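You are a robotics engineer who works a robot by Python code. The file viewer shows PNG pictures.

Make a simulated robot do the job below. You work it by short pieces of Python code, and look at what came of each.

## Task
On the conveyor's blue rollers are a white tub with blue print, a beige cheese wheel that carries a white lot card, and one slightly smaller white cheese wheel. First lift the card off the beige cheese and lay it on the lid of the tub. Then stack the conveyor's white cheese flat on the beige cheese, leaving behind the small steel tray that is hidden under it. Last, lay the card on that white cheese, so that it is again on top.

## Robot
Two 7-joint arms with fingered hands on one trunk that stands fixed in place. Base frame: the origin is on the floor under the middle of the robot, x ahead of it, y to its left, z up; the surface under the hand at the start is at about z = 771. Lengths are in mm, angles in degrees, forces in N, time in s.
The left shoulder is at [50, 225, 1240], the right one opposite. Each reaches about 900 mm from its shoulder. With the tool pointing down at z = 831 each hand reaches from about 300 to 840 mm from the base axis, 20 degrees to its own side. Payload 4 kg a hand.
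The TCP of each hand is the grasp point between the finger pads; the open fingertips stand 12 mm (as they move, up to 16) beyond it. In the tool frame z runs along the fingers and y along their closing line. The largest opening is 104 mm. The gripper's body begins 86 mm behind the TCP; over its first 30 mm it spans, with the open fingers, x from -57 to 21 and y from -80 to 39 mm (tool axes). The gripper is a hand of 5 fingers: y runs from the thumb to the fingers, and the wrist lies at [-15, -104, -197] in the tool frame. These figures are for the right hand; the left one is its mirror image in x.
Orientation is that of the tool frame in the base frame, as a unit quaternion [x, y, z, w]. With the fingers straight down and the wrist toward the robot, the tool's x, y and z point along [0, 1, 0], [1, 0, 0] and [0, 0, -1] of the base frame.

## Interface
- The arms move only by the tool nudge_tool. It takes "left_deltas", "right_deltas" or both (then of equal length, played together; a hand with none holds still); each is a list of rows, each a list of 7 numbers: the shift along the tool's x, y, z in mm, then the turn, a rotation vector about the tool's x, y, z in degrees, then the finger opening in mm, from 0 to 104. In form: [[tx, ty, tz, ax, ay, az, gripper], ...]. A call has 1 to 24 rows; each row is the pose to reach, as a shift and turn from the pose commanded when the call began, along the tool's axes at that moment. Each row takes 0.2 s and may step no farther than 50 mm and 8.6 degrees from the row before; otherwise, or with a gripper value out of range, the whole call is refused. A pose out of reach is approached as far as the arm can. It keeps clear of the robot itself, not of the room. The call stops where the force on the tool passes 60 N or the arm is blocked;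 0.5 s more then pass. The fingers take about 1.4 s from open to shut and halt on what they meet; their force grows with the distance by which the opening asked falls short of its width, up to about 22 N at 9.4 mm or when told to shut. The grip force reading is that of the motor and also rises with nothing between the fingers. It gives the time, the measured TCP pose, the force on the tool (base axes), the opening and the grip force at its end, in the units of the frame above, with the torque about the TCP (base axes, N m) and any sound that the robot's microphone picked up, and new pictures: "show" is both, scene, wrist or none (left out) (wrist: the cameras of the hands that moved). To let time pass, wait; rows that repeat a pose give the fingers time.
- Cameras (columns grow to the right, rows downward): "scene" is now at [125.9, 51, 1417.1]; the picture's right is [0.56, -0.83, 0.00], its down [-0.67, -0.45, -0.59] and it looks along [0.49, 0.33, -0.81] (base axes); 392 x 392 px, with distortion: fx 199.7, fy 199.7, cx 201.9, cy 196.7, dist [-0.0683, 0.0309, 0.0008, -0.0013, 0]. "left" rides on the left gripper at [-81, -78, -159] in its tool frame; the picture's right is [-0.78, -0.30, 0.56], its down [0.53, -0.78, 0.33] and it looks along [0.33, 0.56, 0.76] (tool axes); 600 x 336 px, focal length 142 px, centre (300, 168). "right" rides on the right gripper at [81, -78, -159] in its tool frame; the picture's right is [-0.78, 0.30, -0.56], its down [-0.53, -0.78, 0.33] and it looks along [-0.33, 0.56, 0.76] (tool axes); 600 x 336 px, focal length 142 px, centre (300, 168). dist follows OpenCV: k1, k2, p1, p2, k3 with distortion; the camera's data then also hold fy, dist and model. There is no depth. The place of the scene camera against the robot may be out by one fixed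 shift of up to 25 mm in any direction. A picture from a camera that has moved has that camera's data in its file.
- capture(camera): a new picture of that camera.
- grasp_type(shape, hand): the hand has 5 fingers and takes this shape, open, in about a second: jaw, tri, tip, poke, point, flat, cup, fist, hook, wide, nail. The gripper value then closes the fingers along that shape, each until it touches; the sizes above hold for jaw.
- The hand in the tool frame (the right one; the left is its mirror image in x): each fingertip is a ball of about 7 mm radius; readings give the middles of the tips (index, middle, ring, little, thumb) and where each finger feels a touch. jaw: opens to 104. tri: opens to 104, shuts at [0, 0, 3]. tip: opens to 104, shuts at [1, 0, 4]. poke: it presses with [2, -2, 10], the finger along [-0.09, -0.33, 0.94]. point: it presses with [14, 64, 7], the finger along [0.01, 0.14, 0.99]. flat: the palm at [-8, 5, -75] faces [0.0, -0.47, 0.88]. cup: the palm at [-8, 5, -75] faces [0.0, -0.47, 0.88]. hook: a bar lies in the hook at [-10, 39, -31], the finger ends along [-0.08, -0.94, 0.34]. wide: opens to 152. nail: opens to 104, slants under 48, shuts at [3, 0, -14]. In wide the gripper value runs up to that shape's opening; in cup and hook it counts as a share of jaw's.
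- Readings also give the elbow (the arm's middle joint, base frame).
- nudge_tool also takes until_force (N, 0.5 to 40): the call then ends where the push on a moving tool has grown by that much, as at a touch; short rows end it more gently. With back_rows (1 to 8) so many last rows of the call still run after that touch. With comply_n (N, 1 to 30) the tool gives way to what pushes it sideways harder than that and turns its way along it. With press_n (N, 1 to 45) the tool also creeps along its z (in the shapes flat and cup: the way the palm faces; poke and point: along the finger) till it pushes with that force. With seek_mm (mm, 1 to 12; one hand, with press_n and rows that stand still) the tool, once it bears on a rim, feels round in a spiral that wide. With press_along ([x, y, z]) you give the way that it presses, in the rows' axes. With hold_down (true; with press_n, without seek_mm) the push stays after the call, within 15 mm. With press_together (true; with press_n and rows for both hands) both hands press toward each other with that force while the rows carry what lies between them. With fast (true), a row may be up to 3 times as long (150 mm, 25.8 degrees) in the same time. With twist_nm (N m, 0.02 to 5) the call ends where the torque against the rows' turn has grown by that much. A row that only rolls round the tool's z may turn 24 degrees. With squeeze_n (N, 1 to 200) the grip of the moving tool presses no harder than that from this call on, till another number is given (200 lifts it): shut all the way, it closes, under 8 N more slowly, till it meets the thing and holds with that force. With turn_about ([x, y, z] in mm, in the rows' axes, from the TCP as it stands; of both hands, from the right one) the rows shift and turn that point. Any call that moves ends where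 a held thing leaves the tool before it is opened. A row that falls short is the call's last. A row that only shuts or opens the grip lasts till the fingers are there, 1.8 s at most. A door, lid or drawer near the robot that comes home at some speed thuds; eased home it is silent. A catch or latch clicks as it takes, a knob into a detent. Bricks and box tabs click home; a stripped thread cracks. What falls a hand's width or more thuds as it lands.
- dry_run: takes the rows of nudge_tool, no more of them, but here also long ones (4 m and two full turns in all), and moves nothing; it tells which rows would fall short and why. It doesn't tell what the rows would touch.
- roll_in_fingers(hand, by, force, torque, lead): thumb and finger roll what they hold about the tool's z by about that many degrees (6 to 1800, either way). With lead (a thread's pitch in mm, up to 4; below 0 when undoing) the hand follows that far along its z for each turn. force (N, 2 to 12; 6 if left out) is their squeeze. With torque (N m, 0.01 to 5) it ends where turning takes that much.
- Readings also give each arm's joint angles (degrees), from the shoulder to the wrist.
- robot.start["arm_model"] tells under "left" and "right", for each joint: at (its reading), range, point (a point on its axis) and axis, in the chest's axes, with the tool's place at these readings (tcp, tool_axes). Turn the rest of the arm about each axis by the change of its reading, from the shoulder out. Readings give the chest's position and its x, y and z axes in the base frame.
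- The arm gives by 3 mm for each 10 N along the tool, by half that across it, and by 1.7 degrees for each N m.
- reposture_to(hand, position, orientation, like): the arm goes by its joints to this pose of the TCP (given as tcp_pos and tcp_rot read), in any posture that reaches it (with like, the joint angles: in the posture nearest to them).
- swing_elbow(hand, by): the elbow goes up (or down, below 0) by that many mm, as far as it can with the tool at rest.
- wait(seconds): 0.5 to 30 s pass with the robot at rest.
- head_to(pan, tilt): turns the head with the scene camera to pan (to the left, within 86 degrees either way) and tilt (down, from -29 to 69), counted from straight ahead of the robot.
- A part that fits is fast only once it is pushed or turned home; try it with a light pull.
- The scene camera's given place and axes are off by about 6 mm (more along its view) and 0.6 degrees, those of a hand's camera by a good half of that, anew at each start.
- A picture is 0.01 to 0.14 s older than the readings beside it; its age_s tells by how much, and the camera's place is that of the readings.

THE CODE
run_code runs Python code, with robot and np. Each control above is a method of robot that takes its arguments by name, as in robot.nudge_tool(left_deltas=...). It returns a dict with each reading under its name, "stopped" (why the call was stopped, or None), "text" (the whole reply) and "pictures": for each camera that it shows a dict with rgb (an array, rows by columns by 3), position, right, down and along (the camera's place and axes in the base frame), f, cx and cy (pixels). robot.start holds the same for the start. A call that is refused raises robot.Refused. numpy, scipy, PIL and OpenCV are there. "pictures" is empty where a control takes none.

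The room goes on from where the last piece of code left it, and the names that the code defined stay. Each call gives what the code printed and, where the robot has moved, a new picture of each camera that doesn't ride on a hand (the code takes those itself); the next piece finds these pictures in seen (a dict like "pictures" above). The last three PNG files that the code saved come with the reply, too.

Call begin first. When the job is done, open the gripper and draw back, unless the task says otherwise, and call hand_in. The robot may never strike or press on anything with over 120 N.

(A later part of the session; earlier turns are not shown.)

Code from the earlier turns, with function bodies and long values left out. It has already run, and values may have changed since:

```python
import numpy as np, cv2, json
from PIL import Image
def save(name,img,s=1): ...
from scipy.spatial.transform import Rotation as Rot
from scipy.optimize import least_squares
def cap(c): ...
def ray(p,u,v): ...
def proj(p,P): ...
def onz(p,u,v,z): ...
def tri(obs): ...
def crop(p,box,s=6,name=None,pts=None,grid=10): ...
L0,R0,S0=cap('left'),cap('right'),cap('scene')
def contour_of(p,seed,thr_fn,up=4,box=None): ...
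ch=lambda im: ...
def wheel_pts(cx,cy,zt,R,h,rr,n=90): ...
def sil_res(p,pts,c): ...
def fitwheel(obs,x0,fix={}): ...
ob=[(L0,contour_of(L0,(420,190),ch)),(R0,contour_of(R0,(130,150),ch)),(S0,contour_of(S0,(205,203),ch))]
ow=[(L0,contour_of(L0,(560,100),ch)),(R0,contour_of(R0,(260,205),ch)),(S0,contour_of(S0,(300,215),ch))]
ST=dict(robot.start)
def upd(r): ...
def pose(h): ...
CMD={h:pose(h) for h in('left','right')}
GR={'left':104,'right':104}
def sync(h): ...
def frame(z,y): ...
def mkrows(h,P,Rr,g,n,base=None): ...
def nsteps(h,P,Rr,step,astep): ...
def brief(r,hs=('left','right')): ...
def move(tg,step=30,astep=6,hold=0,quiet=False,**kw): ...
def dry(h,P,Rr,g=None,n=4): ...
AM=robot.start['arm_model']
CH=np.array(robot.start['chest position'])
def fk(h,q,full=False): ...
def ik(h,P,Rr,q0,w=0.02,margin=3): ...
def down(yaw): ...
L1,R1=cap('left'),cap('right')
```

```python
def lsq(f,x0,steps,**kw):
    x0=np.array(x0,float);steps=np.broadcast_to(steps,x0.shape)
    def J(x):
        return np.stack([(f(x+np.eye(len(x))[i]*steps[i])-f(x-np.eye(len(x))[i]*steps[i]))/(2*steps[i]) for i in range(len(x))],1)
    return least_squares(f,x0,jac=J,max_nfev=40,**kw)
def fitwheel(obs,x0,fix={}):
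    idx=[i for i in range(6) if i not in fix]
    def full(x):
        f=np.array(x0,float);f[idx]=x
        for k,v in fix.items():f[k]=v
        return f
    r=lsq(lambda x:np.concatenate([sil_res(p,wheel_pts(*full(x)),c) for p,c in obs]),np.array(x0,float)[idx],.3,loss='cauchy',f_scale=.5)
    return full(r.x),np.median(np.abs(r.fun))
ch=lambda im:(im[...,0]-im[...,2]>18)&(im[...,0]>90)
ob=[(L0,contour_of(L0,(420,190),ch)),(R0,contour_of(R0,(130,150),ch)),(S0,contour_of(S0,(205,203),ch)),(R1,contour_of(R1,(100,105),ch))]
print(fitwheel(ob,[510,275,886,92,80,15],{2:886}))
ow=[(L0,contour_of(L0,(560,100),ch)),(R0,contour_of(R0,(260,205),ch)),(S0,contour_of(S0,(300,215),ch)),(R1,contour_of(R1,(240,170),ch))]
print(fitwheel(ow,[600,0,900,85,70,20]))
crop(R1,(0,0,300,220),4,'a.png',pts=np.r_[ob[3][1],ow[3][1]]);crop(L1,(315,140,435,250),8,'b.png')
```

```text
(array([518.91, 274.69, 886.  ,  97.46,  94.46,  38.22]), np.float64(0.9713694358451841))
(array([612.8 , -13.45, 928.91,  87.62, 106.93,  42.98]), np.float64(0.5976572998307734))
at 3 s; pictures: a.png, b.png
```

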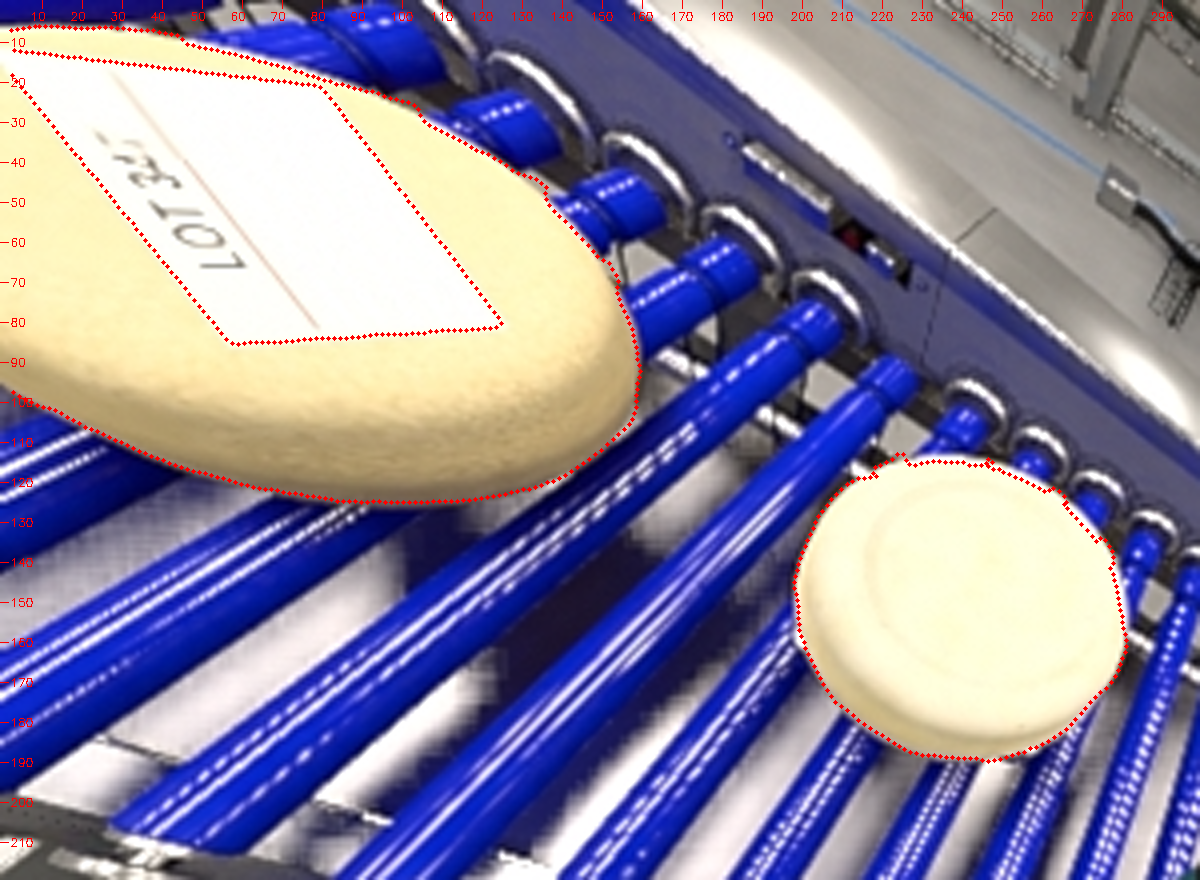

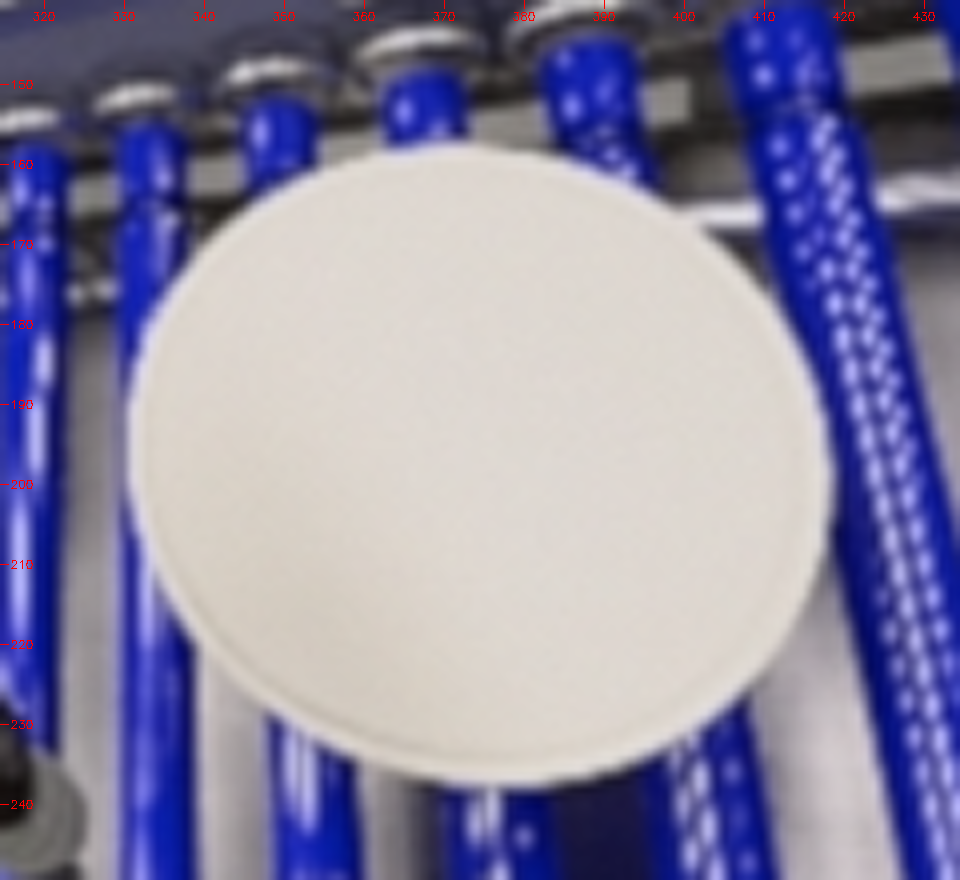

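```python
print('far roller end',tri([(R1,223.5,93),(R0,250,145.5),(S0,254.5,169),(L0,425,104)]))
lid=lambda im:(im.min(2)>150)
cl1=contour_of(L1,(375,195),lid)
lid2=lambda im:(im.min(2)>235)
cs1=contour_of(S0,(94,146),lid2)
def circ(cx,cy,z,R,n=120):
    th=np.linspace(0,2*np.pi,n,endpoint=False);return np.stack([cx+R*np.cos(th),cy+R*np.sin(th),np.full(n,z)],1)
r=lsq(lambda x:np.r_[sil_res(L1,circ(*x),cl1),sil_res(S0,circ(*x),cs1)],[380,690,950,80],.3,loss='cauchy',f_scale=.5);print('lid',r.x,np.median(abs(r.fun)))
TUB=r.x
# top-down map on the roller plane
def ortho(p,z,x0=150,x1=950,y0=-400,y1=950,s=1.0):
    X,Y=np.meshgrid(np.arange(x1,x0,-s),np.arange(y1,y0,-s),indexing='ij')
    P=np.stack([X.ravel(),Y.ravel(),np.full(X.size,z)],1);uv=proj(p,P)
    uv[(P-p['position'])@p['along']<=0]=-1e3
    im=cv2.remap(p['rgb'],uv[:,0].reshape(X.shape).astype(np.float32),uv[:,1].reshape(X.shape).astype(np.float32),cv2.INTER_CUBIC)
    g=100 if (x1-x0)>400 else 20
    for x in range(int(np.ceil(x0/g))*g,int(x1),g):
        Y_=int((x1-x)/s);cv2.line(im,(0,Y_),(10,Y_),(255,0,0),1);cv2.putText(im,str(x),(12,Y_+4),0,.4,(255,0,0),1)
    for y in range(int(np.ceil(y0/g))*g,int(y1),g):
        X_=int((y1-y)/s);cv2.line(im,(X_,0),(X_,10),(255,0,0),1);cv2.putText(im,str(y),(X_-12,22),0,.4,(255,0,0),1)
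    return im
save('a.png',ortho(S0,790));save('b.png',ortho(R0,790));save('c.png',ortho(L0,790))
```

```text
far roller end (array([752.67, 194.07, 792.03]), [7.962744517805536, 5.046987006132547, 4.907215564025965, 6.855450862958299])
lid [387.29 720.56 939.97  86.02] 0.3536667496553017
at 3 s; pictures: a.png, b.png, c.png
```

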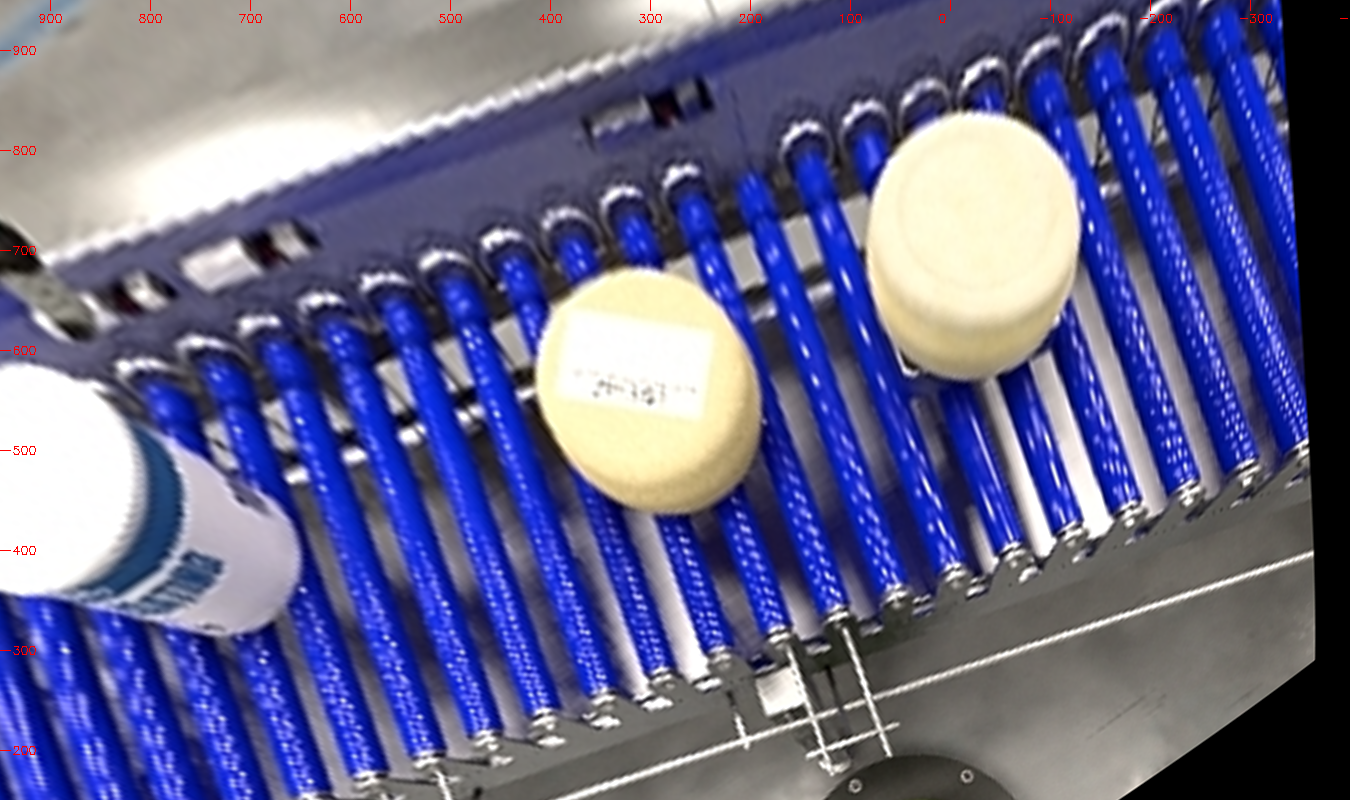

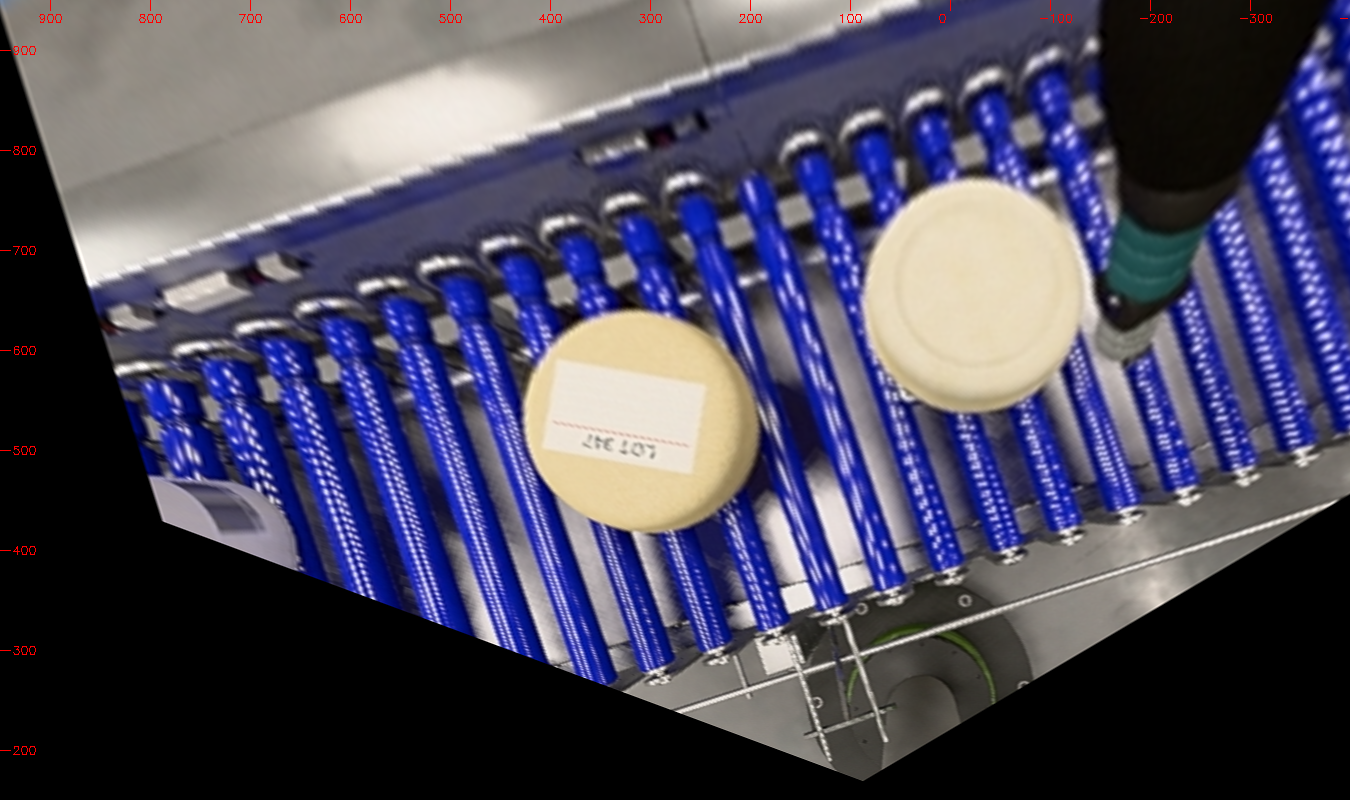

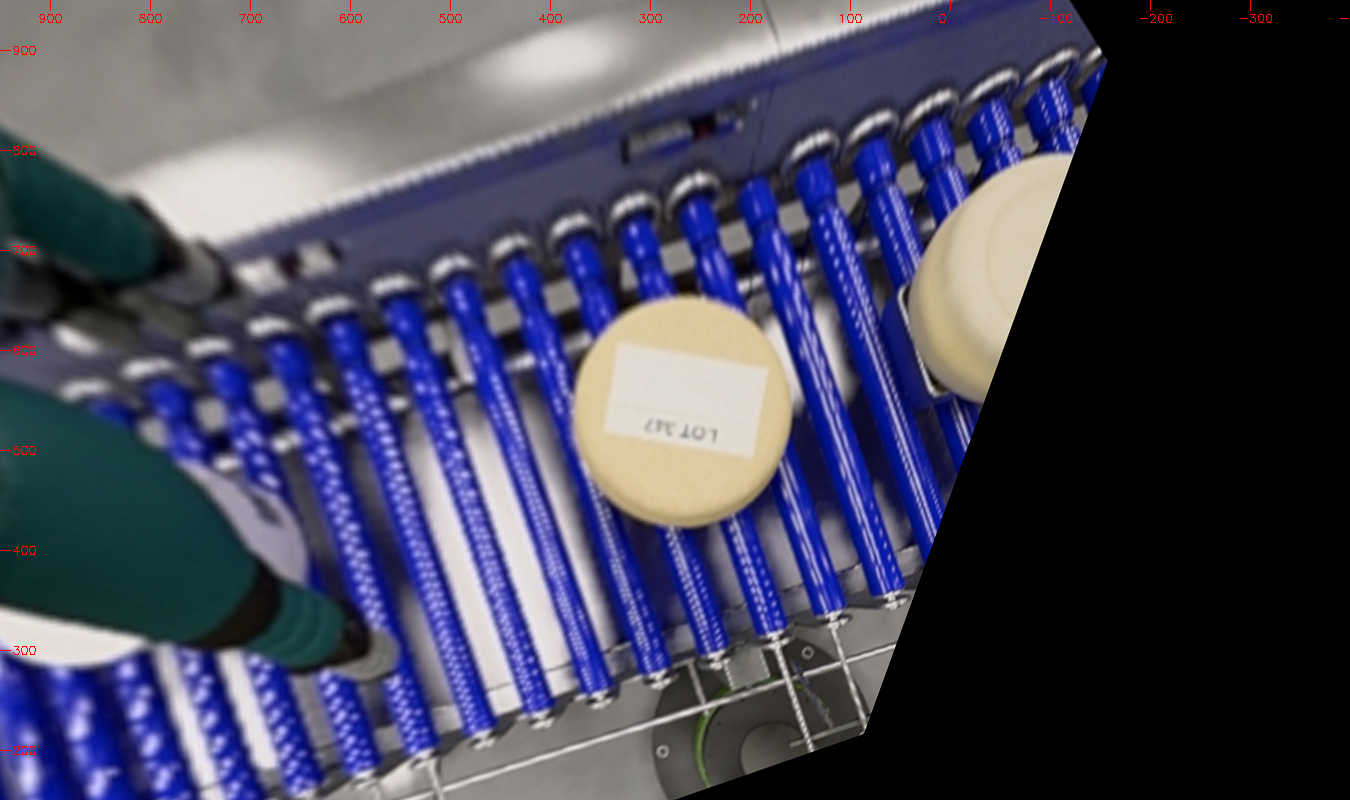

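```python
def hv(yaw): return np.array([np.cos(np.radians(yaw)),np.sin(np.radians(yaw)),0])
Z=np.array([0,0,1.])
def pitched(yaw,p): # p: degrees of tool z below horizontal, fingers side up
    c,s=np.cos(np.radians(p)),np.sin(np.radians(p));return frame(hv(yaw)*c-Z*s,hv(yaw)*s+Z*c)
def palmup(yaw,p=0):
    c,s=np.cos(np.radians(p)),np.sin(np.radians(p));return frame(hv(yaw)*c-Z*s,-(hv(yaw)*s+Z*c))
def search(h,P,Rr,n=25,seed=0,show=6):
    rg=np.array(AM[h]['range']);rs=np.random.RandomState(seed);out=[]
    for i in range(n):
        q0=rs.uniform(rg[:,0],rg[:,1]);q,e=ik(h,P,Rr,q0,w=0.001)
        if e<1: out.append((min((q-rg[:,0]).min(),(rg[:,1]-q).min()),q,fk(h,q,True)[2][3]))
    out.sort(key=lambda a:-a[0])
    for m,q,el in out[:show]: print('   m%.0f'%m,np.round(q).astype(int),'el',np.round(el).astype(int))
    return out
B=np.array([517,275,886.]);T=TUB[:3].copy()
for yaw in(-40,-15,15):
    print('beige',yaw);search('left',B-110*hv(yaw),palmup(yaw),n=16)
for yaw in(20,50):
    print('tub',yaw);search('left',T-100*hv(yaw),palmup(yaw),n=16)
dry('right',[470,-200,915],pitched(15,45))
```

```text
beige -40
   m31 [ -10   89  -37  113   17    8 -136] el [  62  575 1219]
   m31 [ -20   89  -28  113   14    8 -133] el [  60  575 1217]
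   m31 [-34  53  13 113 -89  38 -51] el [ -48  509 1058]
   m30 [  38   89  -87  113   23    8 -142] el [  65  575 1222]
   m30 [-36  61   9 113  96 -30 128] el [ -34  533 1093]
   m29 [  55   89 -104  113   25    8 -143] el [  66  575 1223]
beige -15
   m13 [  74   81 -133  131  -33  -42  -71] el [ 114  568 1207]
   m13 [ 23  83 -79 131 -28 -38 -81] el [  78  570 1183]
   m13 [  0  81 -54 131 -25 -36 -87] el [  61  569 1172]
   m13 [ -1  81 -53 131 -25 -36 -87] el [  60  569 1171]
   m13 [ -34   65  -11  131   -5  -31 -121] el [ -19  542 1105]
   m13 [ -34   24   12  131 -144   45  -11] el [-112  372  966]
beige 15
   m11 [ 42  55 -97 133 -15 -92 -74] el [ 193  499 1075]
   m11 [-20  25 -24 133 152  69  53] el [-45 364 932]
   m11 [-25  12 -16 133 152  62  39] el [-79 293 921]
   m11 [  3  48 -54 133 -24 -83 -98] el [ 74 476 996]
   m11 [  -5   43  -44  133  -25  -80 -106] el [ 39 454 975]
   m11 [  -6   42  -43  133  -26  -79 -107] el [ 34 451 972]
tub 20
   m34 [ 21 113 -92 108 -70 -33  -3] el [   6  554 1353]
   m33 [ 23 114 -93 108 -70 -32  -3] el [   1  554 1351]
   m33 [ 13 114 -87 108 -69 -36  -1] el [  24  554 1359]
   m31 [  -2   12   78  108 -133   84  -46] el [ 41 316 901]
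   m29 [ -37   25   60  108 -116   52  -24] el [-131  389  988]
   m28 [-30 119 -63 108 -63 -55  11] el [ 134  540 1368]
tub 50
   m21 [  6 106 -64 123  -3 -57 -42] el [  49  566 1323]
   m21 [  6 107 -63 123  -3 -57 -41] el [  50  566 1323]
   m21 [-14 111 -49 123  -4 -57 -32] el [  89  558 1344]
   m20 [ -46   41   36  123    7  -60 -118] el [-122  464 1049]
   m13 [ 17 -10  72 123   5 -71 150] el [159 185 909]
   m11 [ 25 -12  78 123   4 -72 142] el [198 174 927]
every row is in reach
right fingertips at the last pose, as now bent (base frame): [[510.0, -184.0, 954.0], [516.0, -200.0, 954.0], [518.0, -217.0, 957.0], [507.0, -235.0, 969.0], [431.0, -211.0, 872.0]]
at 3 s; pictures: scene
```

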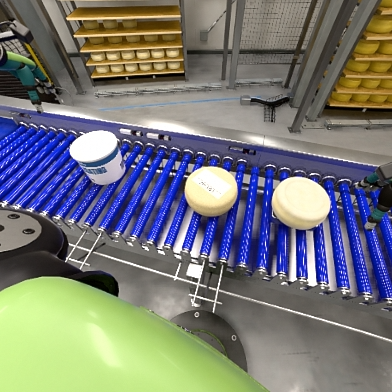

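```python
r=move({'right':([450,-170,1030],pitched(25,45),104)})
r=move({'right':([450,-170,915],pitched(25,45),104)},step=20)
R2=cap('right');save('a.png',R2['rgb'],2)
```

```text
t 5.0 stopped None
  right [ 450.1 -169.3 1029.2] F [-0.5, 0.0, 0.6] M [0.01, 0.0, 0.01] op 103.6 gf 0.0 q [ 18  74 -49 142 -27 -38  89] el [  98 -557 1136]
   ["right joints allow a turn about the tool's z of: [10.0, -40.0]"]
t 6.7 stopped None
  right [ 449.5 -169.2  915.3] F [0.4, 0.3, -0.1] M [0.03, 0.01, -0.01] op 103.6 gf 0.1 q [  6  64 -51 127 -56 -32 104] el [  81 -533 1077]
   ["right joints allow a turn about the tool's z of: [140.0, -270.0]"]
at 7 s; pictures: scene, a.png
```

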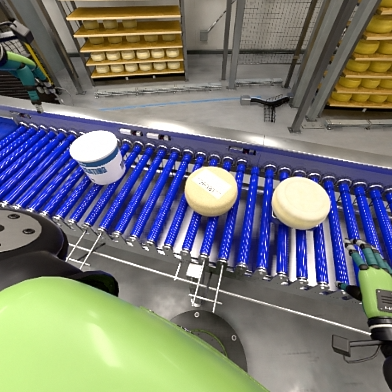

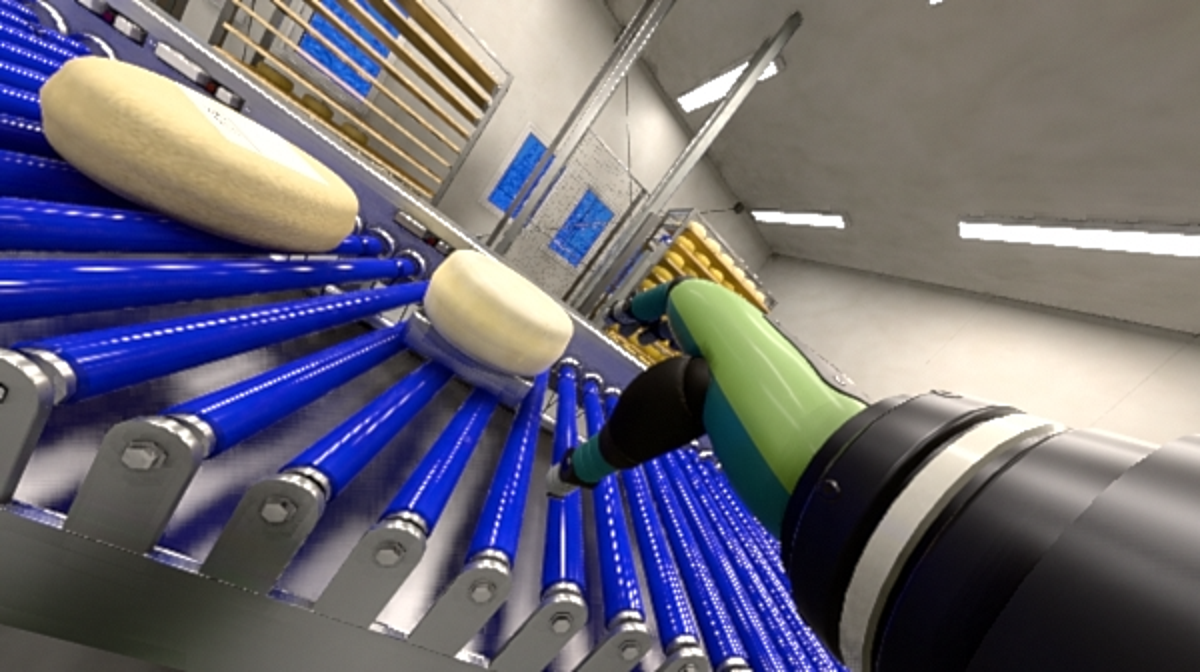

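```python
def look(p,P,width=260,size=(900,600),name=None,pts=None,up=(0,0,1)):
    o=p['position'];a=np.array(P,float)-o;D=np.linalg.norm(a);a/=D
    rt=np.cross(a,up);rt/=np.linalg.norm(rt);dn=np.cross(a,rt);W,H=size;f=W*D/width
    u,v=np.meshgrid(np.arange(W),np.arange(H))
    d=a+((u-W/2)/f)[...,None]*rt+((v-H/2)/f)[...,None]*dn
    uv=proj(p,o+d.reshape(-1,3)*100);uv[d.reshape(-1,3)@p['along']<=0]=-1e3
    im=cv2.remap(p['rgb'],uv[:,0].reshape(H,W).astype(np.float32),uv[:,1].reshape(H,W).astype(np.float32),cv2.INTER_CUBIC)
    q=dict(position=o,right=rt,down=dn,along=a,f=f,cx=W/2,cy=H/2,rgb=im.copy())
    if pts is not None:
        for x,y in proj(q,pts):
            if abs(x)<5000 and abs(y)<5000: cv2.circle(im,(int(round(x)),int(round(y))),2,(255,0,0),-1)
    if name: Image.fromarray(im).save(name)
    return q
Vw=look(R2,[613,-13,865],name='a.png');Vb=look(R2,[517,275,850],name='b.png')
ob2=ob[:3]+[(R2,contour_of(R2,(90,80),ch))]
ow2=ow+[(R2,contour_of(R2,(245,160),ch))]
print(fitwheel(ob2,[515,275,886,95,80,20]));print(fitwheel(ow2,[613,-13,915,86,75,20]))
```

```text
(array([518.08, 280.13, 875.11,  96.68,  82.9 ,  25.01]), np.float64(0.7501399406288121))
(array([612.82, -13.91, 928.63,  88.19, 106.97,  43.53]), np.float64(0.7411544015209951))
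at 7 s; pictures: a.png, b.png
```

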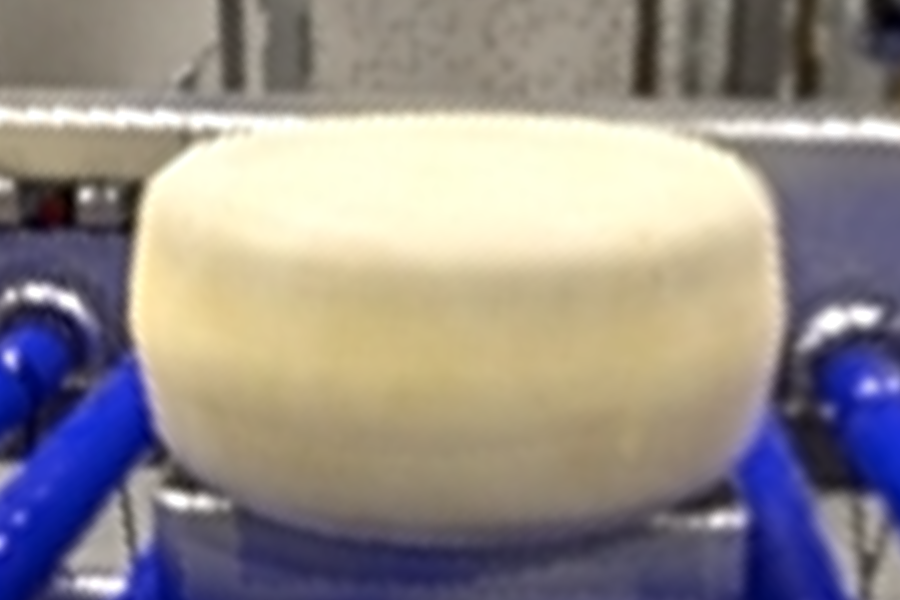

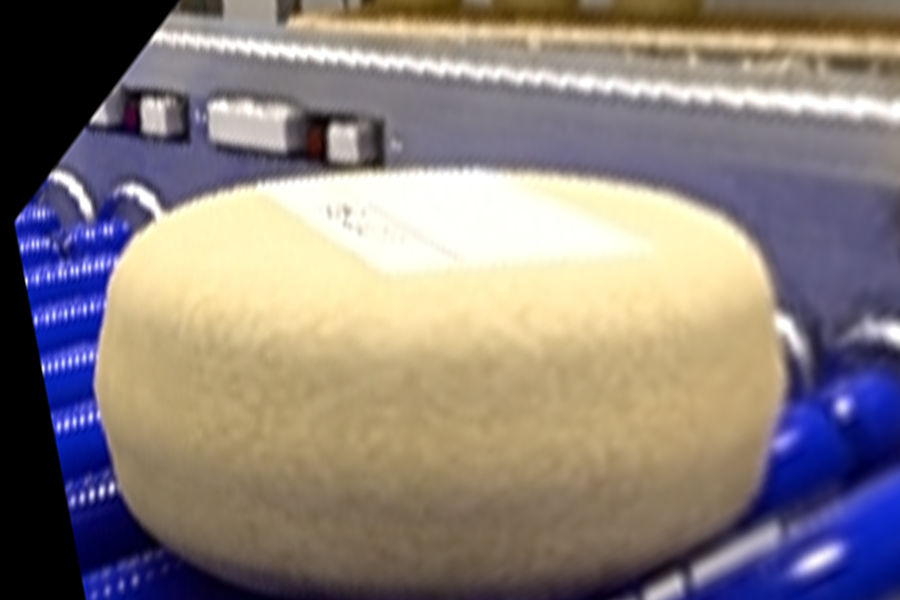

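```python
VL=[L0];VR=[R0,R1,R2]
move({'right':([470,-120,1030],pitched(30,60),104)},quiet=True);VR.append(cap('right'))
move({'right':([520,120,1060],down(40),104)},quiet=True);VR.append(cap('right'))
move({'right':([520,170,1000],down(10),104)},quiet=True);VR.append(cap('right'))
move({'right':([480,-170,1050],pitched(20,65),104),'left':([450,520,1080],down(10),104)});VL.append(cap('left'))
move({'left':([470,430,1000],pitched(-15,60),104)},quiet=True);VL.append(cap('left'))
move({'left':([520,380,1000],down(20),104)},quiet=True);VL.append(cap('left'))
move({'left':([520,300,990],down(50),104)},quiet=True);VL.append(cap('left'))
move({'left':([517,275,960],down(80),104)});VL.append(cap('left'))
save('a.png',np.vstack([np.hstack([v['rgb'] for v in VL[0:2]]),np.hstack([v['rgb'] for v in VL[2:4]]),np.hstack([v['rgb'] for v in VL[4:6]])]))
save('b.png',np.vstack([np.hstack([v['rgb'] for v in VR[0:2]]),np.hstack([v['rgb'] for v in VR[2:4]]),np.hstack([v['rgb'] for v in VR[4:6]])]))
```

```text
t 14.6 stopped None
  right [ 478.7 -170.5 1049.8] F [0.8, 0.1, -0.8] M [-0.03, -0.03, 0.0] op 103.7 gf 0.1 q [ 65  69 -75 140  23 -55  67] el [ 178 -544 1185]
  left [ 450.3  521.  1080.4] F [0.0, 0.4, 0.4] M [-0.01, 0.02, -0.01] op 103.7 gf 0.0 q [ 44 102 -45 111  81 -54  29] el [  18  569 1292]
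   ["left joints allow a turn about the tool's z of: [120.0, -70.0]", "right joints allow a turn about the tool's z of: [100.0, -240.0]"]
t 21.8 stopped None
  left [518.6 276.4 962.3] F [0.5, -0.2, 0.0] M [0.0, 0.0, 0.03] op 103.9 gf 0.0 q [  84   44  -96  105   60 -111  139] el [ 315  454 1208]
   ["left joints allow a turn about the tool's z of: [290.0, -40.0]"]
at 22 s; pictures: scene, a.png, b.png
```

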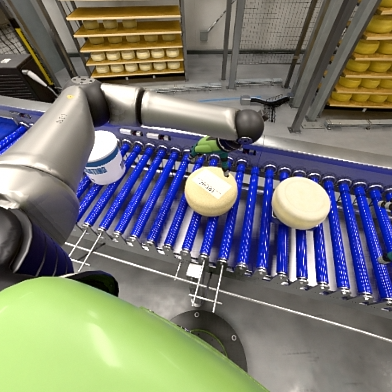

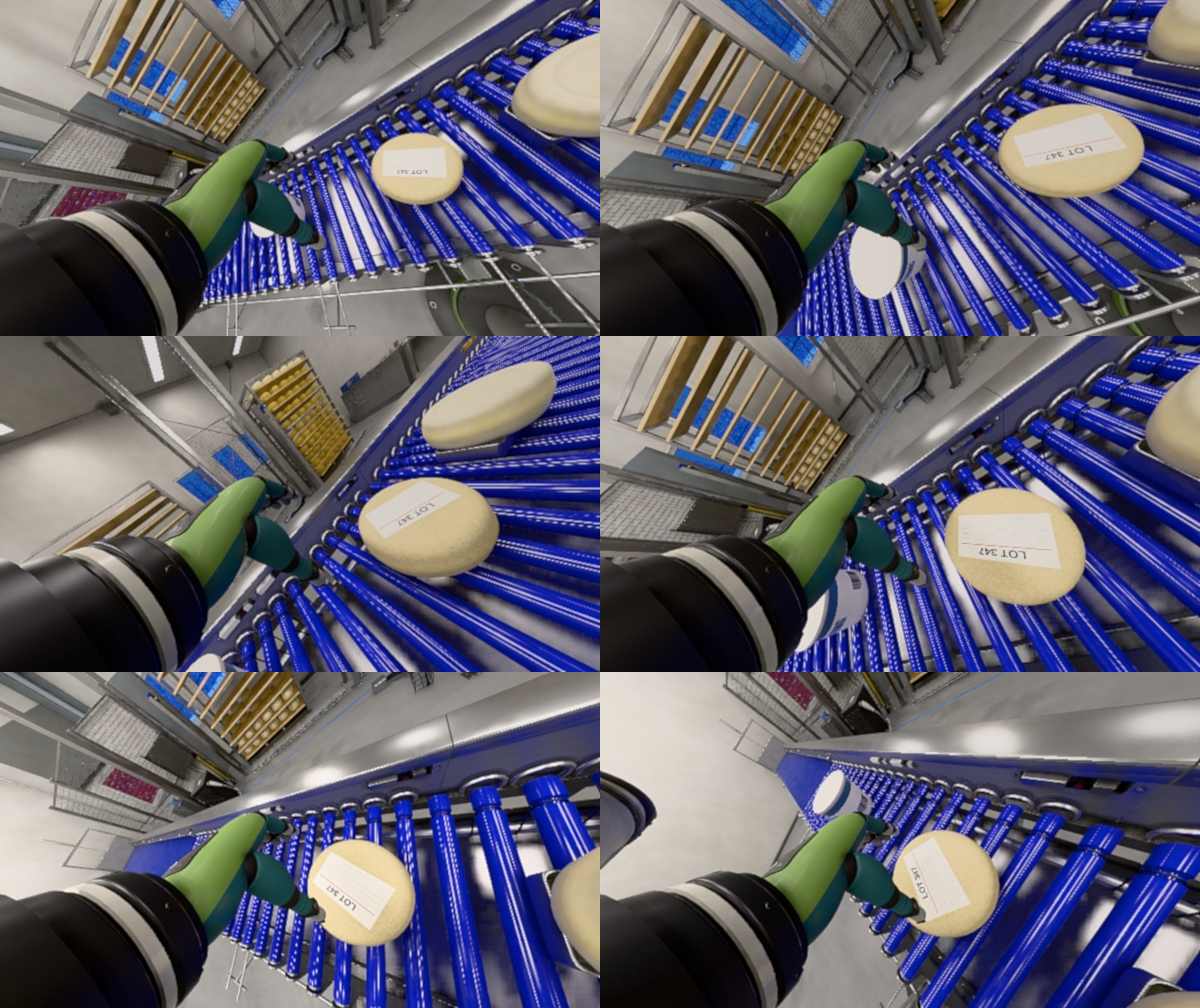

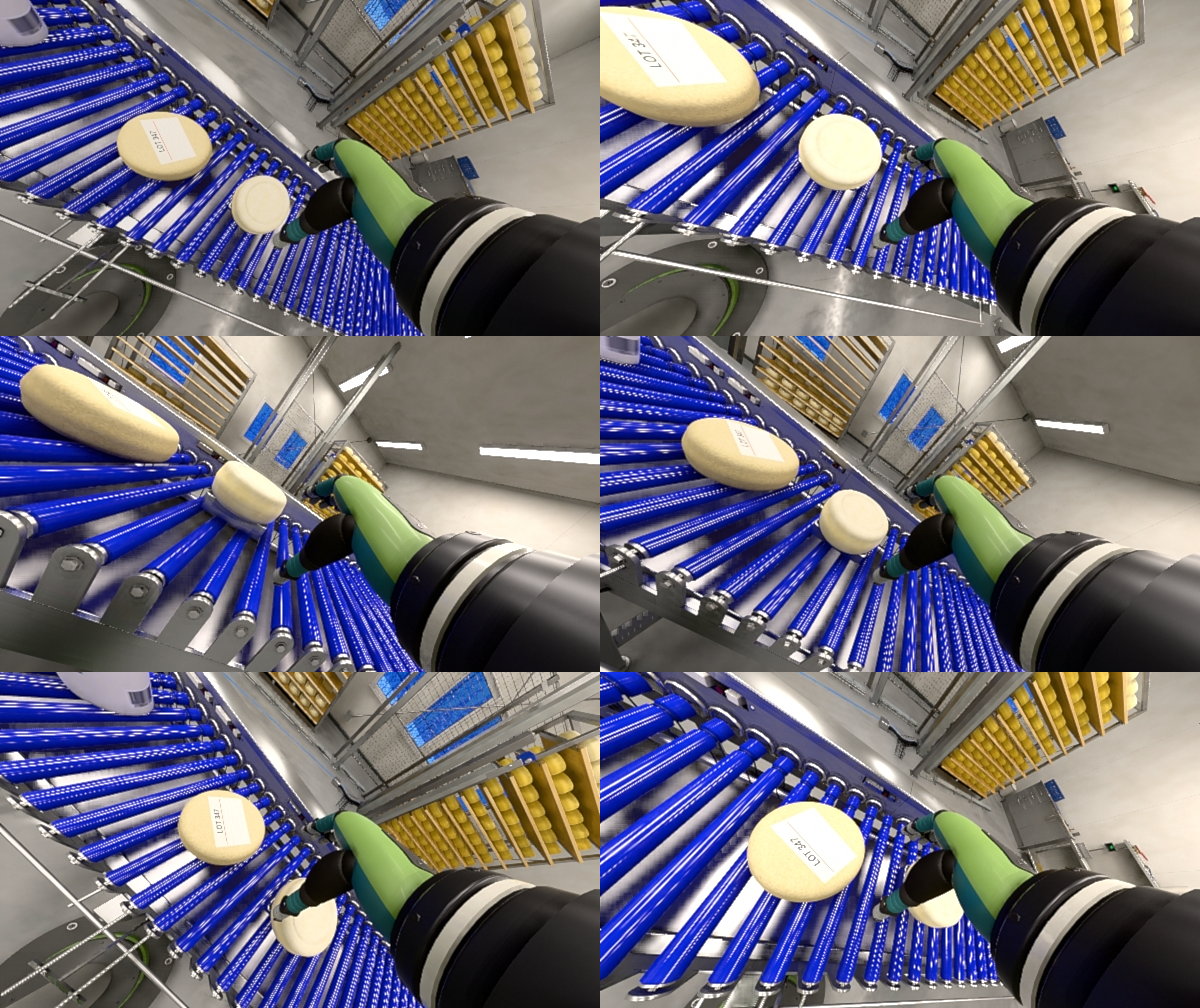

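```python
from scipy.ndimage import map_coordinates,gaussian_filter1d
CAL={'left':np.zeros(6),'right':np.zeros(6),'scene':np.zeros(6)}
def cor(p,c):
    q=dict(p);M=np.stack([p['right'],p['down'],p['along']],1)
    q['position']=p['position']+M@c[:3];M=M@Rot.from_rotvec(np.radians(c[3:6])).as_matrix()
    q['right'],q['down'],q['along']=M.T;return q
def cardpts(x):
    c=np.array(x[:3]);a=hv(x[3]);b=hv(x[3]+90);l,w=x[4]/2,x[5]/2
    return np.array([c+a*l+b*w,c-a*l+b*w,c-a*l-b*w,c+a*l-b*w])
def edgepts(p,corners,rng=4,n=12,minc=10):
    im=p['rgb'].astype(float);ft=im[...,2]
    uv=proj(p,corners);cen=uv.mean(0);out=[];H,W=ft.shape
    for i in range(4):
        a,b=uv[i],uv[(i+1)%4];t=(b-a)/np.linalg.norm(b-a);nn=np.array([t[1],-t[0]])
        if nn@((a+b)/2-cen)<0: nn=-nn
        for s in np.linspace(.12,.88,n):
            o=a+(b-a)*s
            if not(rng+2<o[0]<W-rng-2 and rng+2<o[1]<H-rng-2): continue
            ss=np.arange(-rng,rng+.01,.1)
            pr=np.mean([map_coordinates(ft,[o[1]+ss*nn[1]+k*t[1],o[0]+ss*nn[0]+k*t[0]],order=3,prefilter=False) for k in(-1,0,1)],0)
            g=-gaussian_filter1d(pr,3,order=1,mode='nearest')*10;k=np.argmax(g)
            if g[k]>minc and 3<k<len(ss)-4 and pr.min()>90: out.append((i,*(o+ss[k]*nn)))
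    return np.array(out)
def edgeres(p,corners,E):
    if len(E)==0: return np.zeros(0)
    uv=proj(p,corners);i=E[:,0].astype(int);a=uv[i];b=uv[(i+1)%4];t=b-a;t/=np.linalg.norm(t,axis=1)[:,None]
    d=E[:,1:]-a;return d[:,0]*t[:,1]-d[:,1]*t[:,0]
views=[('left',v) for v in VL]+[('right',v) for v in VR if v is not R2]
x=np.r_[517,277,878,80.5,126,75,np.zeros(12)]
for it,rng in enumerate((7,5,3,2.5)):
    cal={'left':x[6:12],'right':x[12:18]}
    EE=[edgepts(cor(v,cal[h]),cardpts(x),rng) for h,v in views]
    def f(x):
        cal={'left':x[6:12],'right':x[12:18]}
        return np.concatenate([edgeres(cor(v,cal[h]),cardpts(x),E)/.8 for (h,v),E in zip(views,EE)]+[x[6:18]/np.array([3,3,3,.4,.4,.4]*2)*.7])
    r=lsq(f,x,.01,loss='soft_l1');x=r.x;print(x,np.median(abs(r.fun))*.8,[len(E) for E in EE])
cal={'left':x[6:12],'right':x[12:18]}
print([round(float(np.sqrt(np.mean(edgeres(cor(v,cal[h]),cardpts(x),E)**2))),2) for (h,v),E in zip(views,EE)])
CARD=x[:6].copy();CAL.update(cal)
```

```text
[518.84 276.05 870.1   80.35 128.52  76.73  -3.05   0.4    5.63  -0.48   0.43  -0.34   1.2    1.05   1.87  -0.4    0.07  -0.61] 0.20017607086388267 [48, 48, 46, 48, 48, 40, 47, 43, 44, 45, 48]
[519.12 276.05 870.18  80.35 128.18  76.89  -2.34  -0.34   4.3   -0.36   0.19  -0.14   1.15   1.02   1.66  -0.34   0.13  -0.61] 0.1829912279489747 [48, 48, 47, 48, 48, 45, 48, 45, 44, 48, 48]
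[519.24 276.06 870.06  80.35 128.06  76.83  -2.1   -0.23   4.59  -0.34   0.19  -0.14   0.99   1.49   1.91  -0.26   0.15  -0.58] 0.17709564898924435 [48, 48, 48, 48, 48, 45, 48, 46, 45, 48, 48]
[519.22 276.09 870.11  80.36 128.08  76.85  -2.16  -0.29   4.5   -0.34   0.18  -0.14   1.02   1.37   1.84  -0.27   0.15  -0.59] 0.19390123798570819 [48, 48, 48, 48, 48, 45, 48, 47, 46, 48, 48]
[0.11, 0.16, 0.27, 0.56, 0.3, 0.27, 0.16, 0.18, 0.98, 0.12, 0.12]
at 22 s; pictures: none, as the robot has not moved
```

```python
def ccap(c): return cor(cap(c),CAL[c])
cVL=[cor(v,CAL['left']) for v in VL];cVR=[cor(v,CAL['right']) for v in VR]
def wheel_pts(cx,cy,zt,R,h,rr,bul=3,n=90):
    prof=[]
    for a in np.linspace(0,np.pi/2,7):
        prof.append((R-bul-rr+rr*np.sin(a),zt-rr+rr*np.cos(a)))
        prof.append((R-bul-rr+rr*np.sin(a),zt-h+rr-rr*np.cos(a)))
    for s in(-.5,0,.5): prof.append((R-bul*s*s,zt-h/2+s*(h/2-rr)))
    th=np.linspace(0,2*np.pi,n,endpoint=False)
    return np.concatenate([np.stack([cx+r*np.cos(th),cy+r*np.sin(th),np.full(n,z)],1) for r,z in prof])
def siledges(p,pts,rng=3,minc=12):
    uv=proj(p,pts).astype(np.float32);h=cv2.convexHull(uv)[:,0,:].astype(float);cen=h.mean(0)
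    im=p['rgb'].astype(float);ft=im[...,0]+im[...,1]*.5;H,W=ft.shape;out=[]
    hh=np.r_[h,h[:1]];d=np.r_[0,np.cumsum(np.linalg.norm(np.diff(hh,axis=0),axis=1))]
    s=np.linspace(0,d[-1],80,endpoint=False);P=np.stack([np.interp(s,d,hh[:,0]),np.interp(s,d,hh[:,1])],1)
    for i,o in enumerate(P):
        t=P[(i+1)%80]-P[i-1];t/=np.linalg.norm(t);nn=np.array([t[1],-t[0]])
        if nn@(o-cen)<0: nn=-nn
        if not(rng+2<o[0]<W-rng-2 and rng+2<o[1]<H-rng-2): continue
        ss=np.arange(-rng,rng+.01,.1);co=[o[1]+ss*nn[1],o[0]+ss*nn[0]]
        pr=map_coordinates(ft,co,order=3,prefilter=False);bl=map_coordinates(im[...,2],co,order=1);rd=map_coordinates(im[...,0],co,order=1)
        g=-gaussian_filter1d(pr,3,order=1,mode='nearest')*10;k=np.argmax(g)
        if g[k]>minc and 3<k<len(ss)-4 and rd[0]>bl[0]-8 and rd[0]>90: out.append(o+ss[k]*nn)
    return np.array(out).reshape(-1,2)
def fitsil(views,model,x0,rngs=(8,5,3),prior=None):
    x=np.array(x0,float)
    for rng in rngs:
        EE=[siledges(v,model(*x),rng) for v in views]
        def f(x):
            pts=model(*x);o=[sil_res(v,pts,E) for v,E in zip(views,EE) if len(E)]
            if prior is not None:o.append((x-x0)/np.array(prior))
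            return np.concatenate(o)
        r=lsq(f,x,.2,loss='cauchy',f_scale=.5);x=r.x
    print(x,np.median(abs(r.fun)),[len(E) for E in EE]);return x
BE=fitsil(cVL+cVR,wheel_pts,[518,279,871,98,72,15,3])
WH=fitsil([cVL[0],cVL[1],cVL[2]]+cVR[:4],wheel_pts,[616,-15,900,89,72,15,3])
cL1=cor(L1,CAL['left'])
TUB=fitsil([cL1,cVL[5],cVL[1]],circ,[387,720,935,86],rngs=(5,3,2))
look(cVR[2],WH[:3]-[0,0,45],name='a.png',pts=wheel_pts(*WH,n=24));look(cVR[2],BE[:3]-[0,0,35],name='b.png',pts=wheel_pts(*BE,n=24));look(cVL[5],TUB[:3]-[0,0,45],name='c.png',pts=circ(*TUB,n=40))
```

```text
[519.36 276.09 867.99 100.72  86.31  19.86   4.7 ] 0.31862562688694235 [72, 79, 79, 68, 75, 68, 80, 56, 60, 80, 76, 76]
[619.24 -17.53 905.76  93.05  85.15  15.62   4.4 ] 0.30117792586207476 [27, 8, 80, 79, 79, 80, 79]
[387.86 725.29 930.43  88.4 ] 0.338367444631406 [80, 80, 55]
at 22 s; pictures: a.png, b.png, c.png
```

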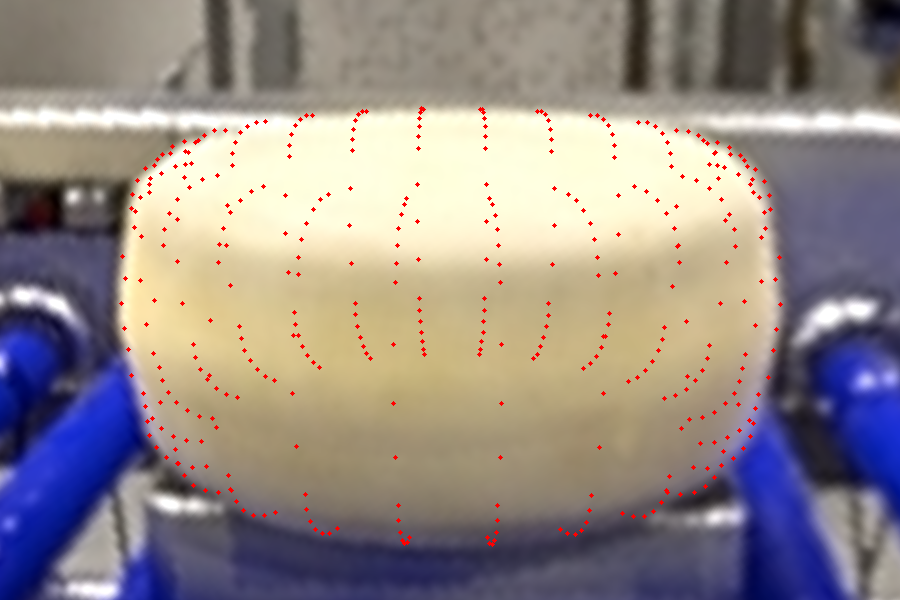

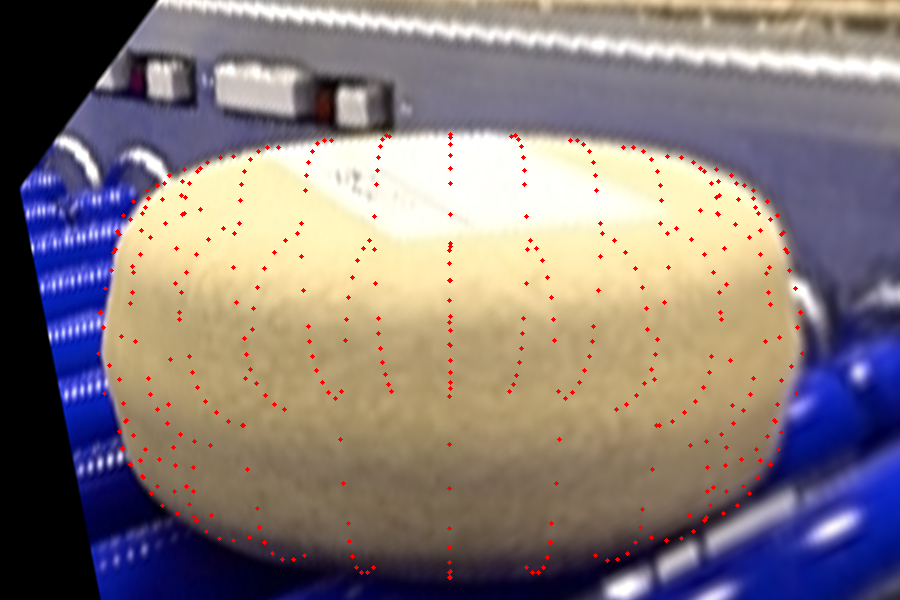

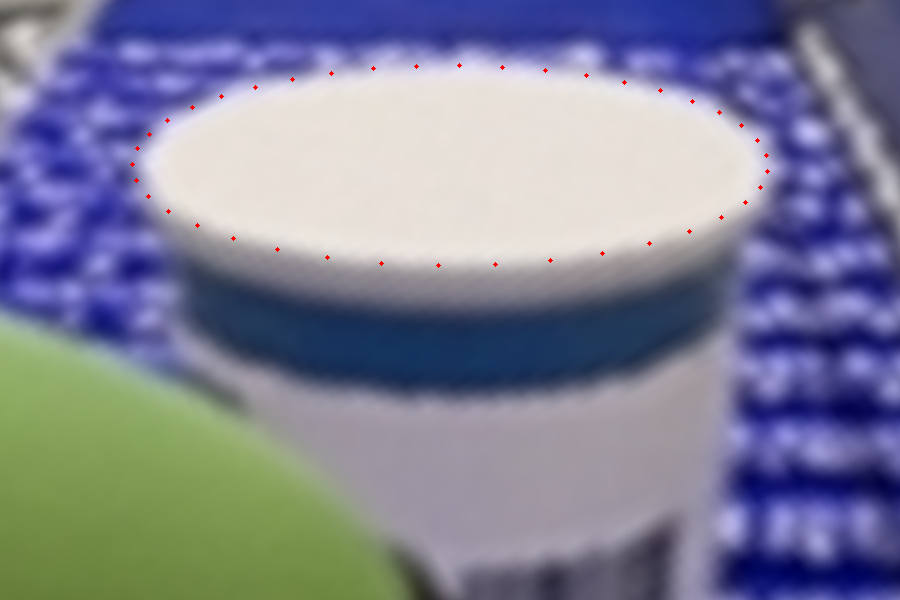

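```python
B=np.array([519.4,276.1,870.])
def tips(h):
    p,r=pose(h);return p+r.apply(np.array(ST[h+'_fingertips']))
P0=CARD[:3]-32*hv(CARD[3])
move({'left':([P0[0],P0[1],960],down(CARD[3]-90),38)},step=20)
r=move({'left':([P0[0],P0[1],895],None,38)},step=15,hold=2)
print(r['left_fingertips']);print(tips('left'))
Lp=ccap('left');save('a.png',Lp['rgb'],2)
look(Lp,B,name='b.png',pts=np.r_[cardpts(CARD),tips('left')])
Rp=ccap('right');look(Rp,B+[0,0,20],name='c.png',pts=np.r_[cardpts(CARD),tips('left')])
```

```text
t 25.3 stopped None
  left [514.9 245.5 959.8] F [-0.3, -0.3, -0.6] M [-0.01, 0.05, 0.03] op 38.6 gf 0.0 q [  90   64 -106  120   50  -54   60] el [ 218  532 1236]
   ["left joints allow a turn about the tool's z of: [210.0, -120.0]"]
t 26.7 stopped None
  left [514.9 245.1 895.4] F [-0.4, -0.4, 0.7] M [-0.02, 0.0, 0.0] op 38.6 gf 0.1 q [  83   62 -108  116   39  -48   67] el [ 231  525 1214]
   ["left joints allow a turn about the tool's z of: [30.0, -120.0]"]
[[-5.8, 26.7, 3.7], [10.8, 26.8, 3.5], [26.7, 28.2, 0.0], [41.5, 28.4, -11.4], [0.3, -26.9, 2.3]]
[[540.28 234.93 891.87]
 [543.14 251.28 892.03]
 [547.15 266.74 895.5 ]
 [549.74 281.34 906.87]
 [488.44 249.86 892.94]]
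at 27 s; pictures: scene, a.png, b.png, c.png
```

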